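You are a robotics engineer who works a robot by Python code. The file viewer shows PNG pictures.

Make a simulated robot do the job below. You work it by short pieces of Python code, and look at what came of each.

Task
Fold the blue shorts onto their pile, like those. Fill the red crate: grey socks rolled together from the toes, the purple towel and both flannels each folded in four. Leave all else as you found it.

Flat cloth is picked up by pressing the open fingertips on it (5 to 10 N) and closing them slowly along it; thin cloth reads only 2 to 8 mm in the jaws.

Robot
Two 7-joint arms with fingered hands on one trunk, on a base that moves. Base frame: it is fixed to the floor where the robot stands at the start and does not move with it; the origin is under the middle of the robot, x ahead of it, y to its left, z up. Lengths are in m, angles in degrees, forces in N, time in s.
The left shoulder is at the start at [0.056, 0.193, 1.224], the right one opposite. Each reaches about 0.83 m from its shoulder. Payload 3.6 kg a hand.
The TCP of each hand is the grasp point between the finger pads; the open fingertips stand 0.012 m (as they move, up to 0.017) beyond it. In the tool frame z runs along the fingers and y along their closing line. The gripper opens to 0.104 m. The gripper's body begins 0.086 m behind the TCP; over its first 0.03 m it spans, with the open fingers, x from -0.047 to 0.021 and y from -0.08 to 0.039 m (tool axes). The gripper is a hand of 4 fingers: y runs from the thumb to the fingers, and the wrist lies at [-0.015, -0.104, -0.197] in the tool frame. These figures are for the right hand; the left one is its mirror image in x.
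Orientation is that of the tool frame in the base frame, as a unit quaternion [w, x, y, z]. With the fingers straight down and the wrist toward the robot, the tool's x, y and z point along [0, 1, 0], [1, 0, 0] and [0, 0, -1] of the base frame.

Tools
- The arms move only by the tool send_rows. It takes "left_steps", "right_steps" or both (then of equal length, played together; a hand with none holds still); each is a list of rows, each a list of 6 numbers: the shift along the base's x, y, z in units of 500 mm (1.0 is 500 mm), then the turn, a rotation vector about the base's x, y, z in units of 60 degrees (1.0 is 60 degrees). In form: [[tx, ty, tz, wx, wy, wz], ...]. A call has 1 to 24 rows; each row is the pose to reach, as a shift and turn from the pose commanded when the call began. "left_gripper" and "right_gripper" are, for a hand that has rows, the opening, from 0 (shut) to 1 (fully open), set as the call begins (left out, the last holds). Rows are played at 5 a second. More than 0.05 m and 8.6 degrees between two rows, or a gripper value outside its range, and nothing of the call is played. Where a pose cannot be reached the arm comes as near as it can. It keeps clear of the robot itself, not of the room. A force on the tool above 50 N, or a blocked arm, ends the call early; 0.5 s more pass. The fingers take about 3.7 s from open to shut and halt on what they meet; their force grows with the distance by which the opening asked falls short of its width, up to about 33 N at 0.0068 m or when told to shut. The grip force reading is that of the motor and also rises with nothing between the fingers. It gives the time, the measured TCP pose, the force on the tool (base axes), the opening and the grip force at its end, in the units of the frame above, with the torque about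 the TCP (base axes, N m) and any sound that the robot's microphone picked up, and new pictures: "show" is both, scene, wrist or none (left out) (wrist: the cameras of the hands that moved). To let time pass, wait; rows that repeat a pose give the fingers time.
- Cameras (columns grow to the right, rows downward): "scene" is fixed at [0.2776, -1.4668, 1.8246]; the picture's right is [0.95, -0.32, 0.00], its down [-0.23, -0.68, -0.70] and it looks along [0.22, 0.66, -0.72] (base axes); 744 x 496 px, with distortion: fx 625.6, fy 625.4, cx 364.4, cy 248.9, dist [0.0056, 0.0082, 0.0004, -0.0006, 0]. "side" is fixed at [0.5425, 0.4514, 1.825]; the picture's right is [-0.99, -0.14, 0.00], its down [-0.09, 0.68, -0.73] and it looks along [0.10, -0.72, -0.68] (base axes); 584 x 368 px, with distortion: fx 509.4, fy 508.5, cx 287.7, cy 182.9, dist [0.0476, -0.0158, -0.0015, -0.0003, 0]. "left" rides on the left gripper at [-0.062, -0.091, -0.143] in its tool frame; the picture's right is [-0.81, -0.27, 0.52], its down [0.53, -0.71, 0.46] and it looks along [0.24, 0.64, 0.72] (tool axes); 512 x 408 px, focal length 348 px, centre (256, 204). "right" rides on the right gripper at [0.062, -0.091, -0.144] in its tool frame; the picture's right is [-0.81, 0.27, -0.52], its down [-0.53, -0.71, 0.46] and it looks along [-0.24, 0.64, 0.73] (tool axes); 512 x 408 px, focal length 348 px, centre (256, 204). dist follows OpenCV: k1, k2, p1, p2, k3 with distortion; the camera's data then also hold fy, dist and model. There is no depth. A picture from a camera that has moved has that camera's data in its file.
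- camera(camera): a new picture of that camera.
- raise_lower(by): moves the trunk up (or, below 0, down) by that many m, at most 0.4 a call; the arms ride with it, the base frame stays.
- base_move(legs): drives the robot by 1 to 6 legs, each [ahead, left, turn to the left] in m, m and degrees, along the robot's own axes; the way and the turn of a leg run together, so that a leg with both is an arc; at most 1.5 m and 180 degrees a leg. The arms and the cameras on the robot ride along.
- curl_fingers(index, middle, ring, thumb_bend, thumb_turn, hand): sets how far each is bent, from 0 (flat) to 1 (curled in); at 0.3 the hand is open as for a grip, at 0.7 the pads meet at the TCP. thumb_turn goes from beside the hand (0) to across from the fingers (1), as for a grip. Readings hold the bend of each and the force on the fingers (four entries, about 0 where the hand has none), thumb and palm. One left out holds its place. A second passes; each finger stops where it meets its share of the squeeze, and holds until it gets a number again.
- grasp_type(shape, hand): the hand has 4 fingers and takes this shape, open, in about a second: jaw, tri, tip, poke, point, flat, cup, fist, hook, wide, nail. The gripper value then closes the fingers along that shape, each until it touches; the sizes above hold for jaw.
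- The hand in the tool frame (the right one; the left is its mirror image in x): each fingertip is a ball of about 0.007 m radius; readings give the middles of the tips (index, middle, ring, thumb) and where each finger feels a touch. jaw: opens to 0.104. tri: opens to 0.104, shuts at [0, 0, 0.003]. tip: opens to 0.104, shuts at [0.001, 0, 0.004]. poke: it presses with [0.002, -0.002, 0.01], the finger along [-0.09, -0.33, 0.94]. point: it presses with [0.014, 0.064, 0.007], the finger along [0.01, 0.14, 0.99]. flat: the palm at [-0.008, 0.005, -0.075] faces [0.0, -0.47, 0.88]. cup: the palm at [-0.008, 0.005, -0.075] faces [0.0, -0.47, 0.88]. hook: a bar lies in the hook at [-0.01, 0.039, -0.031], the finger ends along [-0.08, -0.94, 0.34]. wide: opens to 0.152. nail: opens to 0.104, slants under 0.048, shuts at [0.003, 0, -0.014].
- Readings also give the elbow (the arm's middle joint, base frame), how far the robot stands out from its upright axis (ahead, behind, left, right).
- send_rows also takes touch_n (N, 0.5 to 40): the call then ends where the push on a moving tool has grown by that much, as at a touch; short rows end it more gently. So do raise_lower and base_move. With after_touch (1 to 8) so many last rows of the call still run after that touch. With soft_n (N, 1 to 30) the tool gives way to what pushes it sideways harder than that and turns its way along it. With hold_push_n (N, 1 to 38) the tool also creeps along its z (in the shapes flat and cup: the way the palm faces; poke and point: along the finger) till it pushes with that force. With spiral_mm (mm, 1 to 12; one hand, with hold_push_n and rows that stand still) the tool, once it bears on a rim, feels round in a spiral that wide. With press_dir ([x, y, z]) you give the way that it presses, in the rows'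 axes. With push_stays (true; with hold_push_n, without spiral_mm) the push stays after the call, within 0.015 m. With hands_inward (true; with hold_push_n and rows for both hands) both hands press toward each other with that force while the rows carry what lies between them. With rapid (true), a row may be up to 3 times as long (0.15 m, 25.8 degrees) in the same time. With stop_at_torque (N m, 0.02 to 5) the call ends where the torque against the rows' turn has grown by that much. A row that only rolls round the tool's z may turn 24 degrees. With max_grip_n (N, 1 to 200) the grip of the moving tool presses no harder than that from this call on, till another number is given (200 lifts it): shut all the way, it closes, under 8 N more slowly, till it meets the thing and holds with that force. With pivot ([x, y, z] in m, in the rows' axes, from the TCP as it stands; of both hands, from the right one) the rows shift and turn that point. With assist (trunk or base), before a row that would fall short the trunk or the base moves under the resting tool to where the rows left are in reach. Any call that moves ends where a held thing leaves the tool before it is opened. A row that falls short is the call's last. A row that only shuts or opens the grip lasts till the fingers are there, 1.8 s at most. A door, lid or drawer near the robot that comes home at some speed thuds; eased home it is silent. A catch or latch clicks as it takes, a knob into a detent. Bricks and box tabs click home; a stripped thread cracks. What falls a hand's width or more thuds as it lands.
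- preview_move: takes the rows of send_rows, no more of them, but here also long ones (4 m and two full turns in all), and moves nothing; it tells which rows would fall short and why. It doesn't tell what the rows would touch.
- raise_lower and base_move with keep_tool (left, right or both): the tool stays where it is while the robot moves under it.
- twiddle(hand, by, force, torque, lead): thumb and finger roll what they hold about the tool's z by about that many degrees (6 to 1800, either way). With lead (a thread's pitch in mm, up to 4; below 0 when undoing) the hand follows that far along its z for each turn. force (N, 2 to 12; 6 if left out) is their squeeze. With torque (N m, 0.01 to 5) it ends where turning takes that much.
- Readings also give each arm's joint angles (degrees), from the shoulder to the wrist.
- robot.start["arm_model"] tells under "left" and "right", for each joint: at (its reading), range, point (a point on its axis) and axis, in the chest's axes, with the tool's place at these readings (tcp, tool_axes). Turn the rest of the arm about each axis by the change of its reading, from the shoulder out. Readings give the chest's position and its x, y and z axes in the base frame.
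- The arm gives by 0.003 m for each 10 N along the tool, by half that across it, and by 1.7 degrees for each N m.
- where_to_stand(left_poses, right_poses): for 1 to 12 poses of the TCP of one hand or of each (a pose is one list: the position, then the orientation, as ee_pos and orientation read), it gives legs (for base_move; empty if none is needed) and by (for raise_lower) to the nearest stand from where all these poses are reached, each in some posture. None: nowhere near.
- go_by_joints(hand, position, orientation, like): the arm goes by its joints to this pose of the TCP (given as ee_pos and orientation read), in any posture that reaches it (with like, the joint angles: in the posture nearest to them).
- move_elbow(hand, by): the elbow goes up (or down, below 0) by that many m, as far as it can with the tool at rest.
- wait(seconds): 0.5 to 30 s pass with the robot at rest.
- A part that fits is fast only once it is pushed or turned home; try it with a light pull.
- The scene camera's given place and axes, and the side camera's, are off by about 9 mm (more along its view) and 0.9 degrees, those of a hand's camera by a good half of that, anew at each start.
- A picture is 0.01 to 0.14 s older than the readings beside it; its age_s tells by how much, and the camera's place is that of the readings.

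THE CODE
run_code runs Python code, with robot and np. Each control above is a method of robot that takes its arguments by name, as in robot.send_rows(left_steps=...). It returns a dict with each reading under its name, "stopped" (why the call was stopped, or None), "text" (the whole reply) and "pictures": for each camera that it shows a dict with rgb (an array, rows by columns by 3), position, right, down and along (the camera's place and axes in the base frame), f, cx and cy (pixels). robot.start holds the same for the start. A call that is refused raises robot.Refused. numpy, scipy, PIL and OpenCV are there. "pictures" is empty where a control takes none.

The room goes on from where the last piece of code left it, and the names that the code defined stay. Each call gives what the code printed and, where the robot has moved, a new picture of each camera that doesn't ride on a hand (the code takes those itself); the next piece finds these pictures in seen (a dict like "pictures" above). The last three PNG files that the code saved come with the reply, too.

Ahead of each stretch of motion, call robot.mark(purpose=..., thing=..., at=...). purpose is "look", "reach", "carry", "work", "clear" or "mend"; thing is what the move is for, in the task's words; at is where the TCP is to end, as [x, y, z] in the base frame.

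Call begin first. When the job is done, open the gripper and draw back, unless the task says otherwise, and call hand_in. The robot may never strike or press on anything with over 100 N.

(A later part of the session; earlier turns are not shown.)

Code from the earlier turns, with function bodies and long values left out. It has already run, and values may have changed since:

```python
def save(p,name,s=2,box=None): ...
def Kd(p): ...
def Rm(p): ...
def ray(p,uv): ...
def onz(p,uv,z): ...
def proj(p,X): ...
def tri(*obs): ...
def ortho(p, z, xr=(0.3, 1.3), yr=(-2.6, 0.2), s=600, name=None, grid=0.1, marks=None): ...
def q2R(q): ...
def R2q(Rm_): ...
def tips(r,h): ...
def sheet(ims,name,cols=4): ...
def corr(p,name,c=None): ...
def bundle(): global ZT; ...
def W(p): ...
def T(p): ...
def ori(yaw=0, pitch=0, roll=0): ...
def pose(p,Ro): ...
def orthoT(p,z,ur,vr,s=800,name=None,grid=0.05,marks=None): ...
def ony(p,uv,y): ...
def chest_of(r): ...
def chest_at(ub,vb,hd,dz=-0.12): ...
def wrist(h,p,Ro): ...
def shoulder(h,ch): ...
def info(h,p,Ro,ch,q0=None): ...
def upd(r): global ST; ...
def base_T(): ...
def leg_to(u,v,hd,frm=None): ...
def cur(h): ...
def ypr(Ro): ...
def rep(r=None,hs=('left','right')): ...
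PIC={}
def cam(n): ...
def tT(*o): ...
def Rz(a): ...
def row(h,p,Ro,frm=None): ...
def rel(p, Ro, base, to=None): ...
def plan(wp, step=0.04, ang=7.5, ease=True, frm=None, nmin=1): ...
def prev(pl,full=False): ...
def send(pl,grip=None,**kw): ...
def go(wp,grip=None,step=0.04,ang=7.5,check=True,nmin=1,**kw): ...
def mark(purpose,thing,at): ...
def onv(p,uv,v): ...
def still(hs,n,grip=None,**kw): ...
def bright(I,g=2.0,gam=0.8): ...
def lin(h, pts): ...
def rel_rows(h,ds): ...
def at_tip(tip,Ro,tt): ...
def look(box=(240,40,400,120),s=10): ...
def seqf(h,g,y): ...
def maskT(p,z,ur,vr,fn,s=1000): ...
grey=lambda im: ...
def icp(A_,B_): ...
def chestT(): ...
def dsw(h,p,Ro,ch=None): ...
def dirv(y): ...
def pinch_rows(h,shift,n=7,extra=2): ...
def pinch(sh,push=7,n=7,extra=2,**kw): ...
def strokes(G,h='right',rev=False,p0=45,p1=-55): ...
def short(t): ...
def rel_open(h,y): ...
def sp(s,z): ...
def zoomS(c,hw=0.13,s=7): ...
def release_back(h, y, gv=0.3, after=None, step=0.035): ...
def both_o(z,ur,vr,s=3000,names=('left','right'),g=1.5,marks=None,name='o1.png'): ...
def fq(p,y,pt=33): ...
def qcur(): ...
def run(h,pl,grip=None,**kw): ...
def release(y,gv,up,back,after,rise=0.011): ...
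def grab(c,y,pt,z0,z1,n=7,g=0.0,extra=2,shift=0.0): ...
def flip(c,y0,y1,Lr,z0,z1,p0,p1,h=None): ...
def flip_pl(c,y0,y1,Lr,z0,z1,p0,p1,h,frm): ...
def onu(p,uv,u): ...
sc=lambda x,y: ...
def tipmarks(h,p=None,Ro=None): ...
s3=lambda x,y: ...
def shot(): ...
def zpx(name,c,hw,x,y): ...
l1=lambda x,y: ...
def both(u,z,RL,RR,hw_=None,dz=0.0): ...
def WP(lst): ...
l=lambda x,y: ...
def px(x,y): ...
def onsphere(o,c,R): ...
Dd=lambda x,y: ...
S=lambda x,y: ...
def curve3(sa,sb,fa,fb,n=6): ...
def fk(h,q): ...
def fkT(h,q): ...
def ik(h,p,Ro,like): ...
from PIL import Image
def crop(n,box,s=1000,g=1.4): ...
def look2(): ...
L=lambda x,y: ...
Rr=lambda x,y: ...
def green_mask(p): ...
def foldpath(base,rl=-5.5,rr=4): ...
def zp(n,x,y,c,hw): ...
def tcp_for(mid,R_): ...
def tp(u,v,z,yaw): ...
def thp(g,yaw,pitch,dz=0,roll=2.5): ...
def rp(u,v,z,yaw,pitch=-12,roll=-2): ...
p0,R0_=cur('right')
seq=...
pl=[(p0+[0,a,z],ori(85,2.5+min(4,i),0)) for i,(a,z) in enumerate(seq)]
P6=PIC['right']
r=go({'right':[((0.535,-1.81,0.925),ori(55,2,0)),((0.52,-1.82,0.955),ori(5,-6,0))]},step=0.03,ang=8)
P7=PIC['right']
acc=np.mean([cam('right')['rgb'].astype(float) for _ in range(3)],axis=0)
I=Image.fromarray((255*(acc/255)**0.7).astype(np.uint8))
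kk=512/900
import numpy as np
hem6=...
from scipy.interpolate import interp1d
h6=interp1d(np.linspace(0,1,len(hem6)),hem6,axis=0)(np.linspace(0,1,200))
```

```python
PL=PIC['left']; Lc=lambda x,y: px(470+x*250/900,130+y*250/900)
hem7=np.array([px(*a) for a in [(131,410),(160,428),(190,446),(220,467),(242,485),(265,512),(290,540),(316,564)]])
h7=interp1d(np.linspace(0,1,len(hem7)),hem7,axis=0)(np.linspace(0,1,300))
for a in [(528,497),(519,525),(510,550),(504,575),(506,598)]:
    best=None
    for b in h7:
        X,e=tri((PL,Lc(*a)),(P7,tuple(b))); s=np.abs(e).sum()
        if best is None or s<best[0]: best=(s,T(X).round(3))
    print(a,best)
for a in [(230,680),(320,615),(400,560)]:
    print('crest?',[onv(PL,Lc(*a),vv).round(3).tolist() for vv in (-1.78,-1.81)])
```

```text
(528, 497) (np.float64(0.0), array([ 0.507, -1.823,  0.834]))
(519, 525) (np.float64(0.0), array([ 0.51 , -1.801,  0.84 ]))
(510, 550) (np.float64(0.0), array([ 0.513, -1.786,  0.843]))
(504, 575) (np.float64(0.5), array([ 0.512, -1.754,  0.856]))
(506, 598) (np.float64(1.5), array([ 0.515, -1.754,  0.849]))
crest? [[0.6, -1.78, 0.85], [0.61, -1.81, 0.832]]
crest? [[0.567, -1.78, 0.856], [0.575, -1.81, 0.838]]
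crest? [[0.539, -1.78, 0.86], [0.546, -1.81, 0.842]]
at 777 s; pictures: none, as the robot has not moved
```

```python
mark('work','green flannel',(0.558,-1.773,0.834))
Rz_=ori(0,-1,0)
pl=plan({'right':[((0.552,-1.785,0.915),ori(2,-3,0)),((0.558,-1.774,0.868),Rz_)]},0.025,6)['right']
pl+=[(np.array((0.558,-1.773,z)),Rz_) for z in (0.857,0.848,0.841,0.836,0.834)]
r=run('right',pl)
assert not r['stopped']
mark('clear','green flannel',(0.52,-1.81,0.965))
r=go({'right':[((0.558,-1.773,0.865),Rz_),((0.545,-1.785,0.925),ori(2,-4,0)),((0.52,-1.81,0.965),ori(5,-6,0))]},step=0.03)
look2(); P8=PIC['right']
crop('left',(470,130,720,380),900,1.3).save('l.png')
acc=np.mean([cam('right')['rgb'].astype(float) for _ in range(3)],axis=0)
I=Image.fromarray((255*(acc/255)**0.7).astype(np.uint8)); kk=512/900
I.resize((1200,1100),Image.LANCZOS,box=[60*kk,220*kk,560*kk,678*kk]).save('o1.png')
```

```text
right p [ 0.5573 -1.7728  0.8336] ypr [-0.  -0.9  0.2] F [-0.7, 1.1, 1.6] w 0.0353 gf 0.0 ff [0.0, 0.0, 0.1, 0.0, 0.0, 0.0] q [86, 49, -64, 98, 44, -66, 46] elb [ 0.22 -1.96  1.03]
base [-0.027 -1.543 -2.35 ] t 779.4 
right p [ 0.52   -1.8098  0.9651] ypr [ 5.2 -5.9 -0.1] F [-0.3, 0.3, 0.4] w 0.0353 gf 0.1 ff [0.0, 0.0, 0.1, 0.0, 0.1, 0.1] q [98, 57, -57, 105, 64, -81, 34] elb [ 0.21 -1.99  1.09]
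base [-0.027 -1.543 -2.35 ] t 781.0
at 781 s; pictures: scene, side, r.png, l.png, o1.png
```

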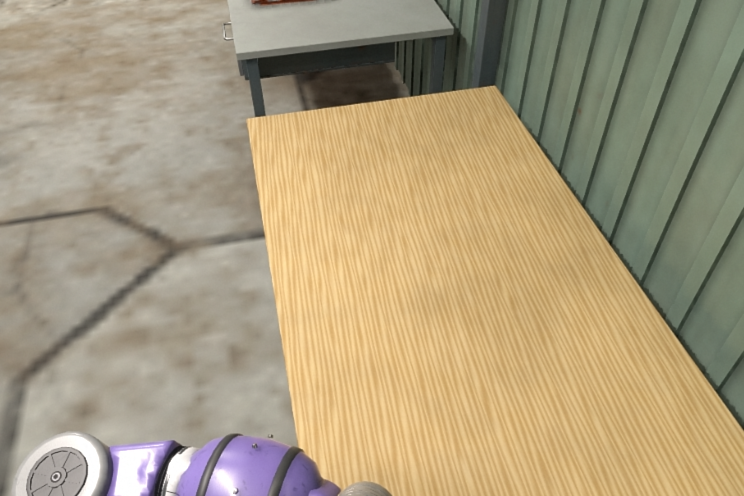

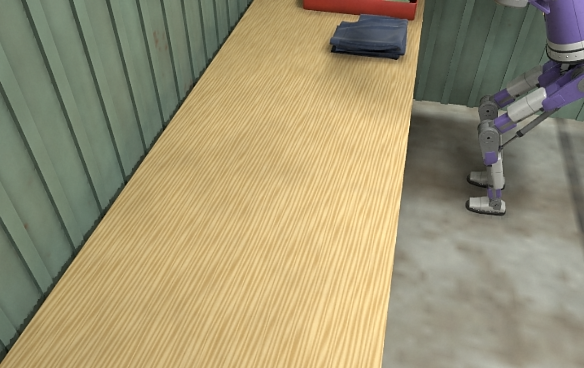

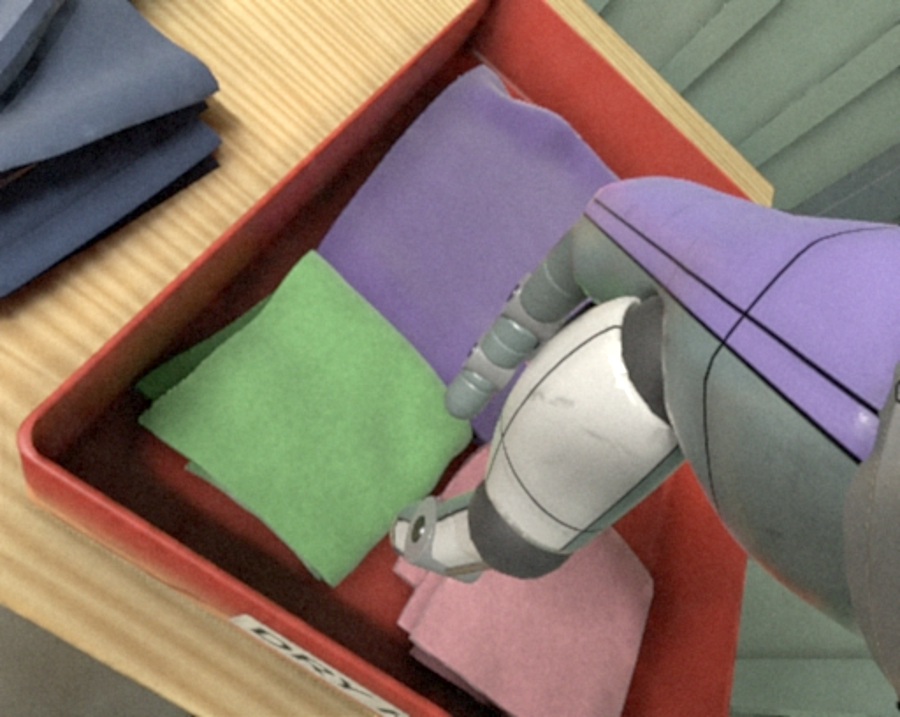

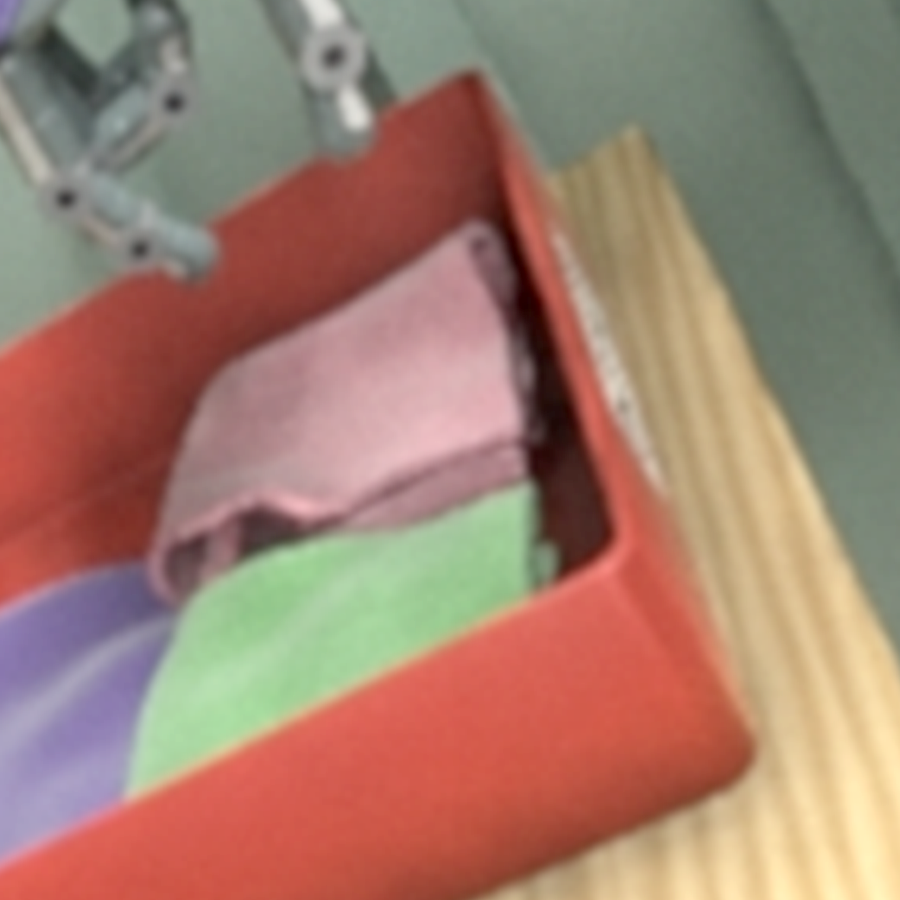

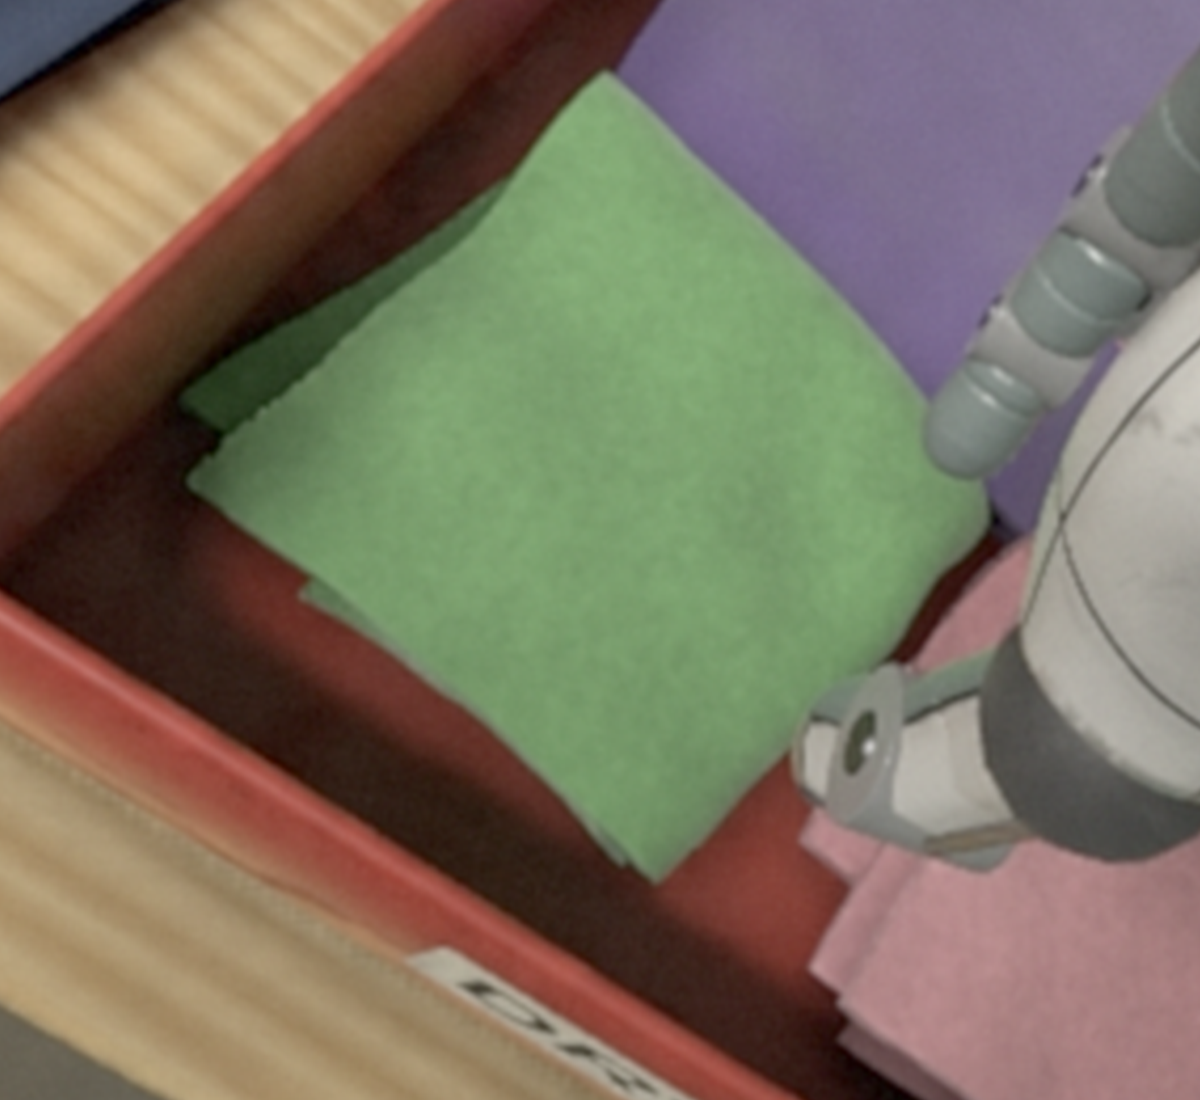

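```python
mark('clear','red crate',(0.30,-1.72,1.05))
r=upd(robot.grasp_type(shape='jaw',hand='right'))
pL,RL=cur('left')
pl=plan({'right':[((0.49,-1.82,1.05),ori(-18,-2,0))],'left':[(pL,RL)]},0.025,5)
t=prev(pl); assert 'every row' in t,t
r=send(pl,grip={'left':1.0,'right':1.0}); rep(r)
cam('right'); P9=PIC['right']
bright(Image.fromarray(P9['rgb']).resize((1125,896),Image.BICUBIC),1.3).save('o1.png')
print('pink loop',onv(PIC['left'],Lc(255,505),-1.89).round(3))
r=upd(robot.base_move(legs=[leg_to(-0.22,-1.44,-2.35)])); rep(r)
print([l for l in r['text'].split('\n') if 'lean' in l or 'stands' in l or 'stop' in l])
look2()
```

```text
left p [ 0.5064 -1.3549  1.0696] ypr [-77.2  20.   -0.1] F [0.1, 0.1, -0.1] w 0.104 gf 0.0 ff [0.1, 0.0, 0.0, 0.0, 0.1, 0.0] q [-33, 117, 66, 90, 152, -59, -66] elb [ 0.21 -1.09  1.21]
right p [ 0.4896 -1.8199  1.0504] ypr [-18.2  -2.   -0.1] F [-0.9, 0.2, 0.1] w 0.1016 gf 0.1 ff [0.1, 0.0, 0.1, 0.1, 0.0, 0.1] q [108, 58, -55, 114, 61, -101, 60] elb [ 0.21 -1.99  1.12]
base [-0.027 -1.543 -2.35 ] t 783.6 
pink loop [ 0.594 -1.89   0.84 ]
left p [ 0.3087 -1.2523  1.07  ] ypr [-77.4  19.9   0. ] F [-0.2, 0.5, -0.1] w 0.104 gf 0.0 ff [0.0, 0.0, 0.0, 0.0, 0.0, 0.1] q [-33, 117, 66, 90, 152, -59, -66] elb [ 0.02 -0.99  1.21]
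right p [ 0.2912 -1.7175  1.0507] ypr [-18.3  -2.   -0.1] F [-0.8, 0.4, 0.3] w 0.1016 gf 0.0 ff [0.1, 0.0, 0.0, 0.0, 0.0, 0.0] q [108, 58, -55, 114, 61, -101, 60] elb [ 0.01 -1.89  1.12]
base [-0.229 -1.432 -2.55 ] t 785.7 
['stands out: [0.6, 0.26, 0.53, 0.52]', 'stops so far: 2']
at 786 s; pictures: scene, side, o1.png, r.png, l.png
```

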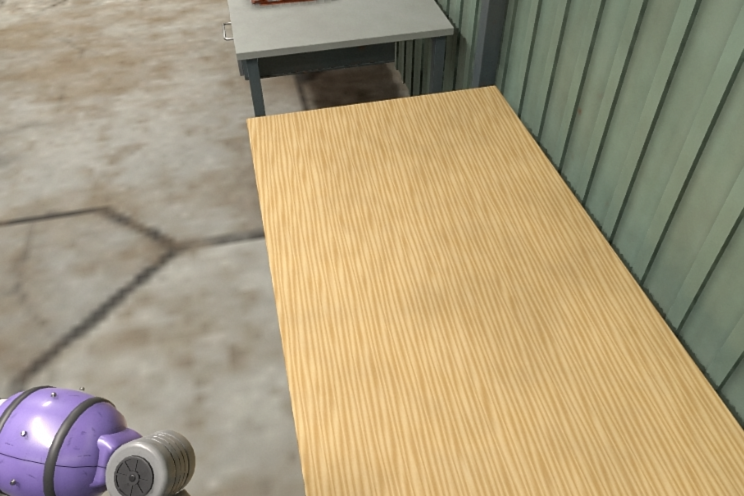

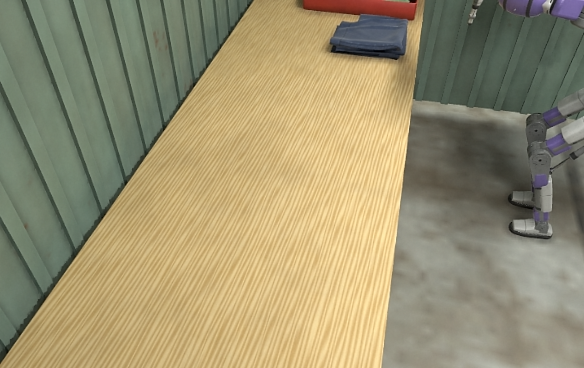

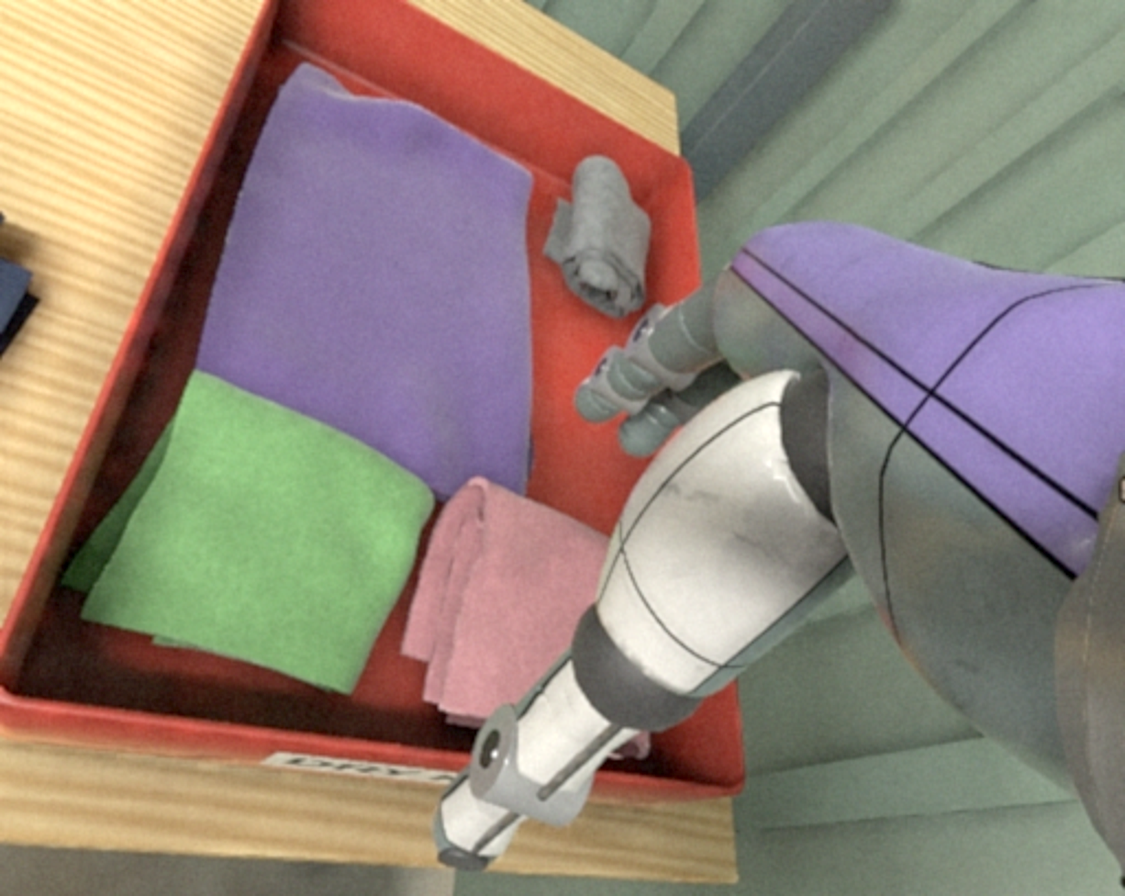

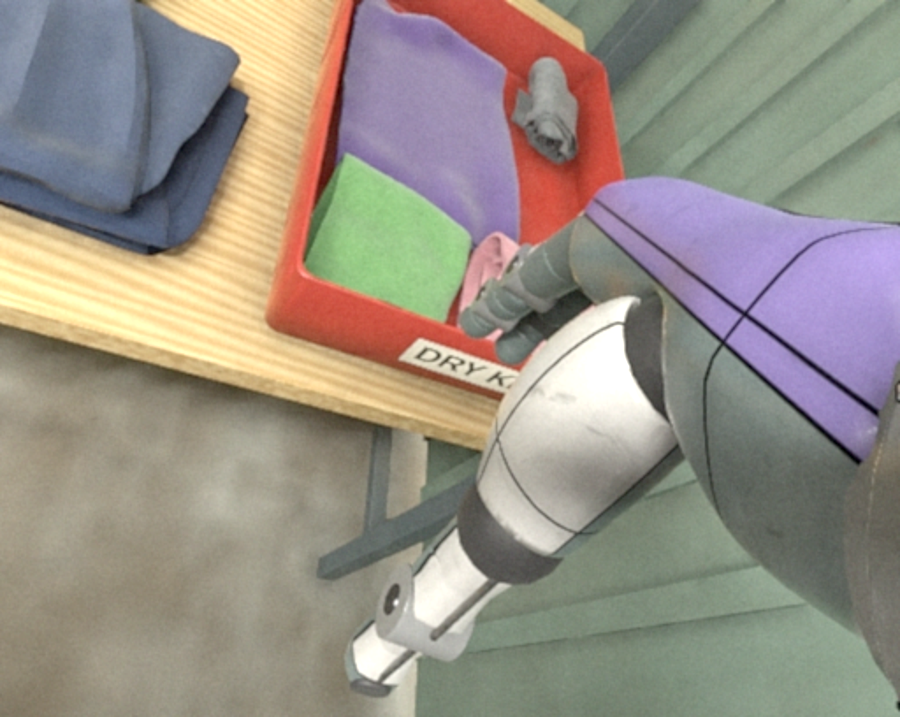

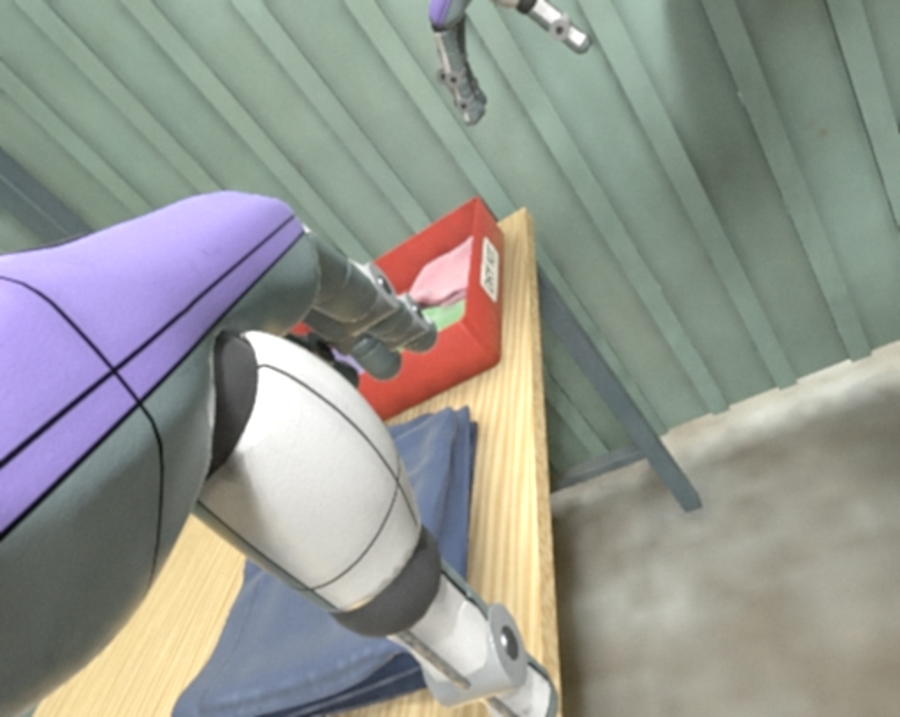

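Request:
hand_in()

```text
Handed in.
```

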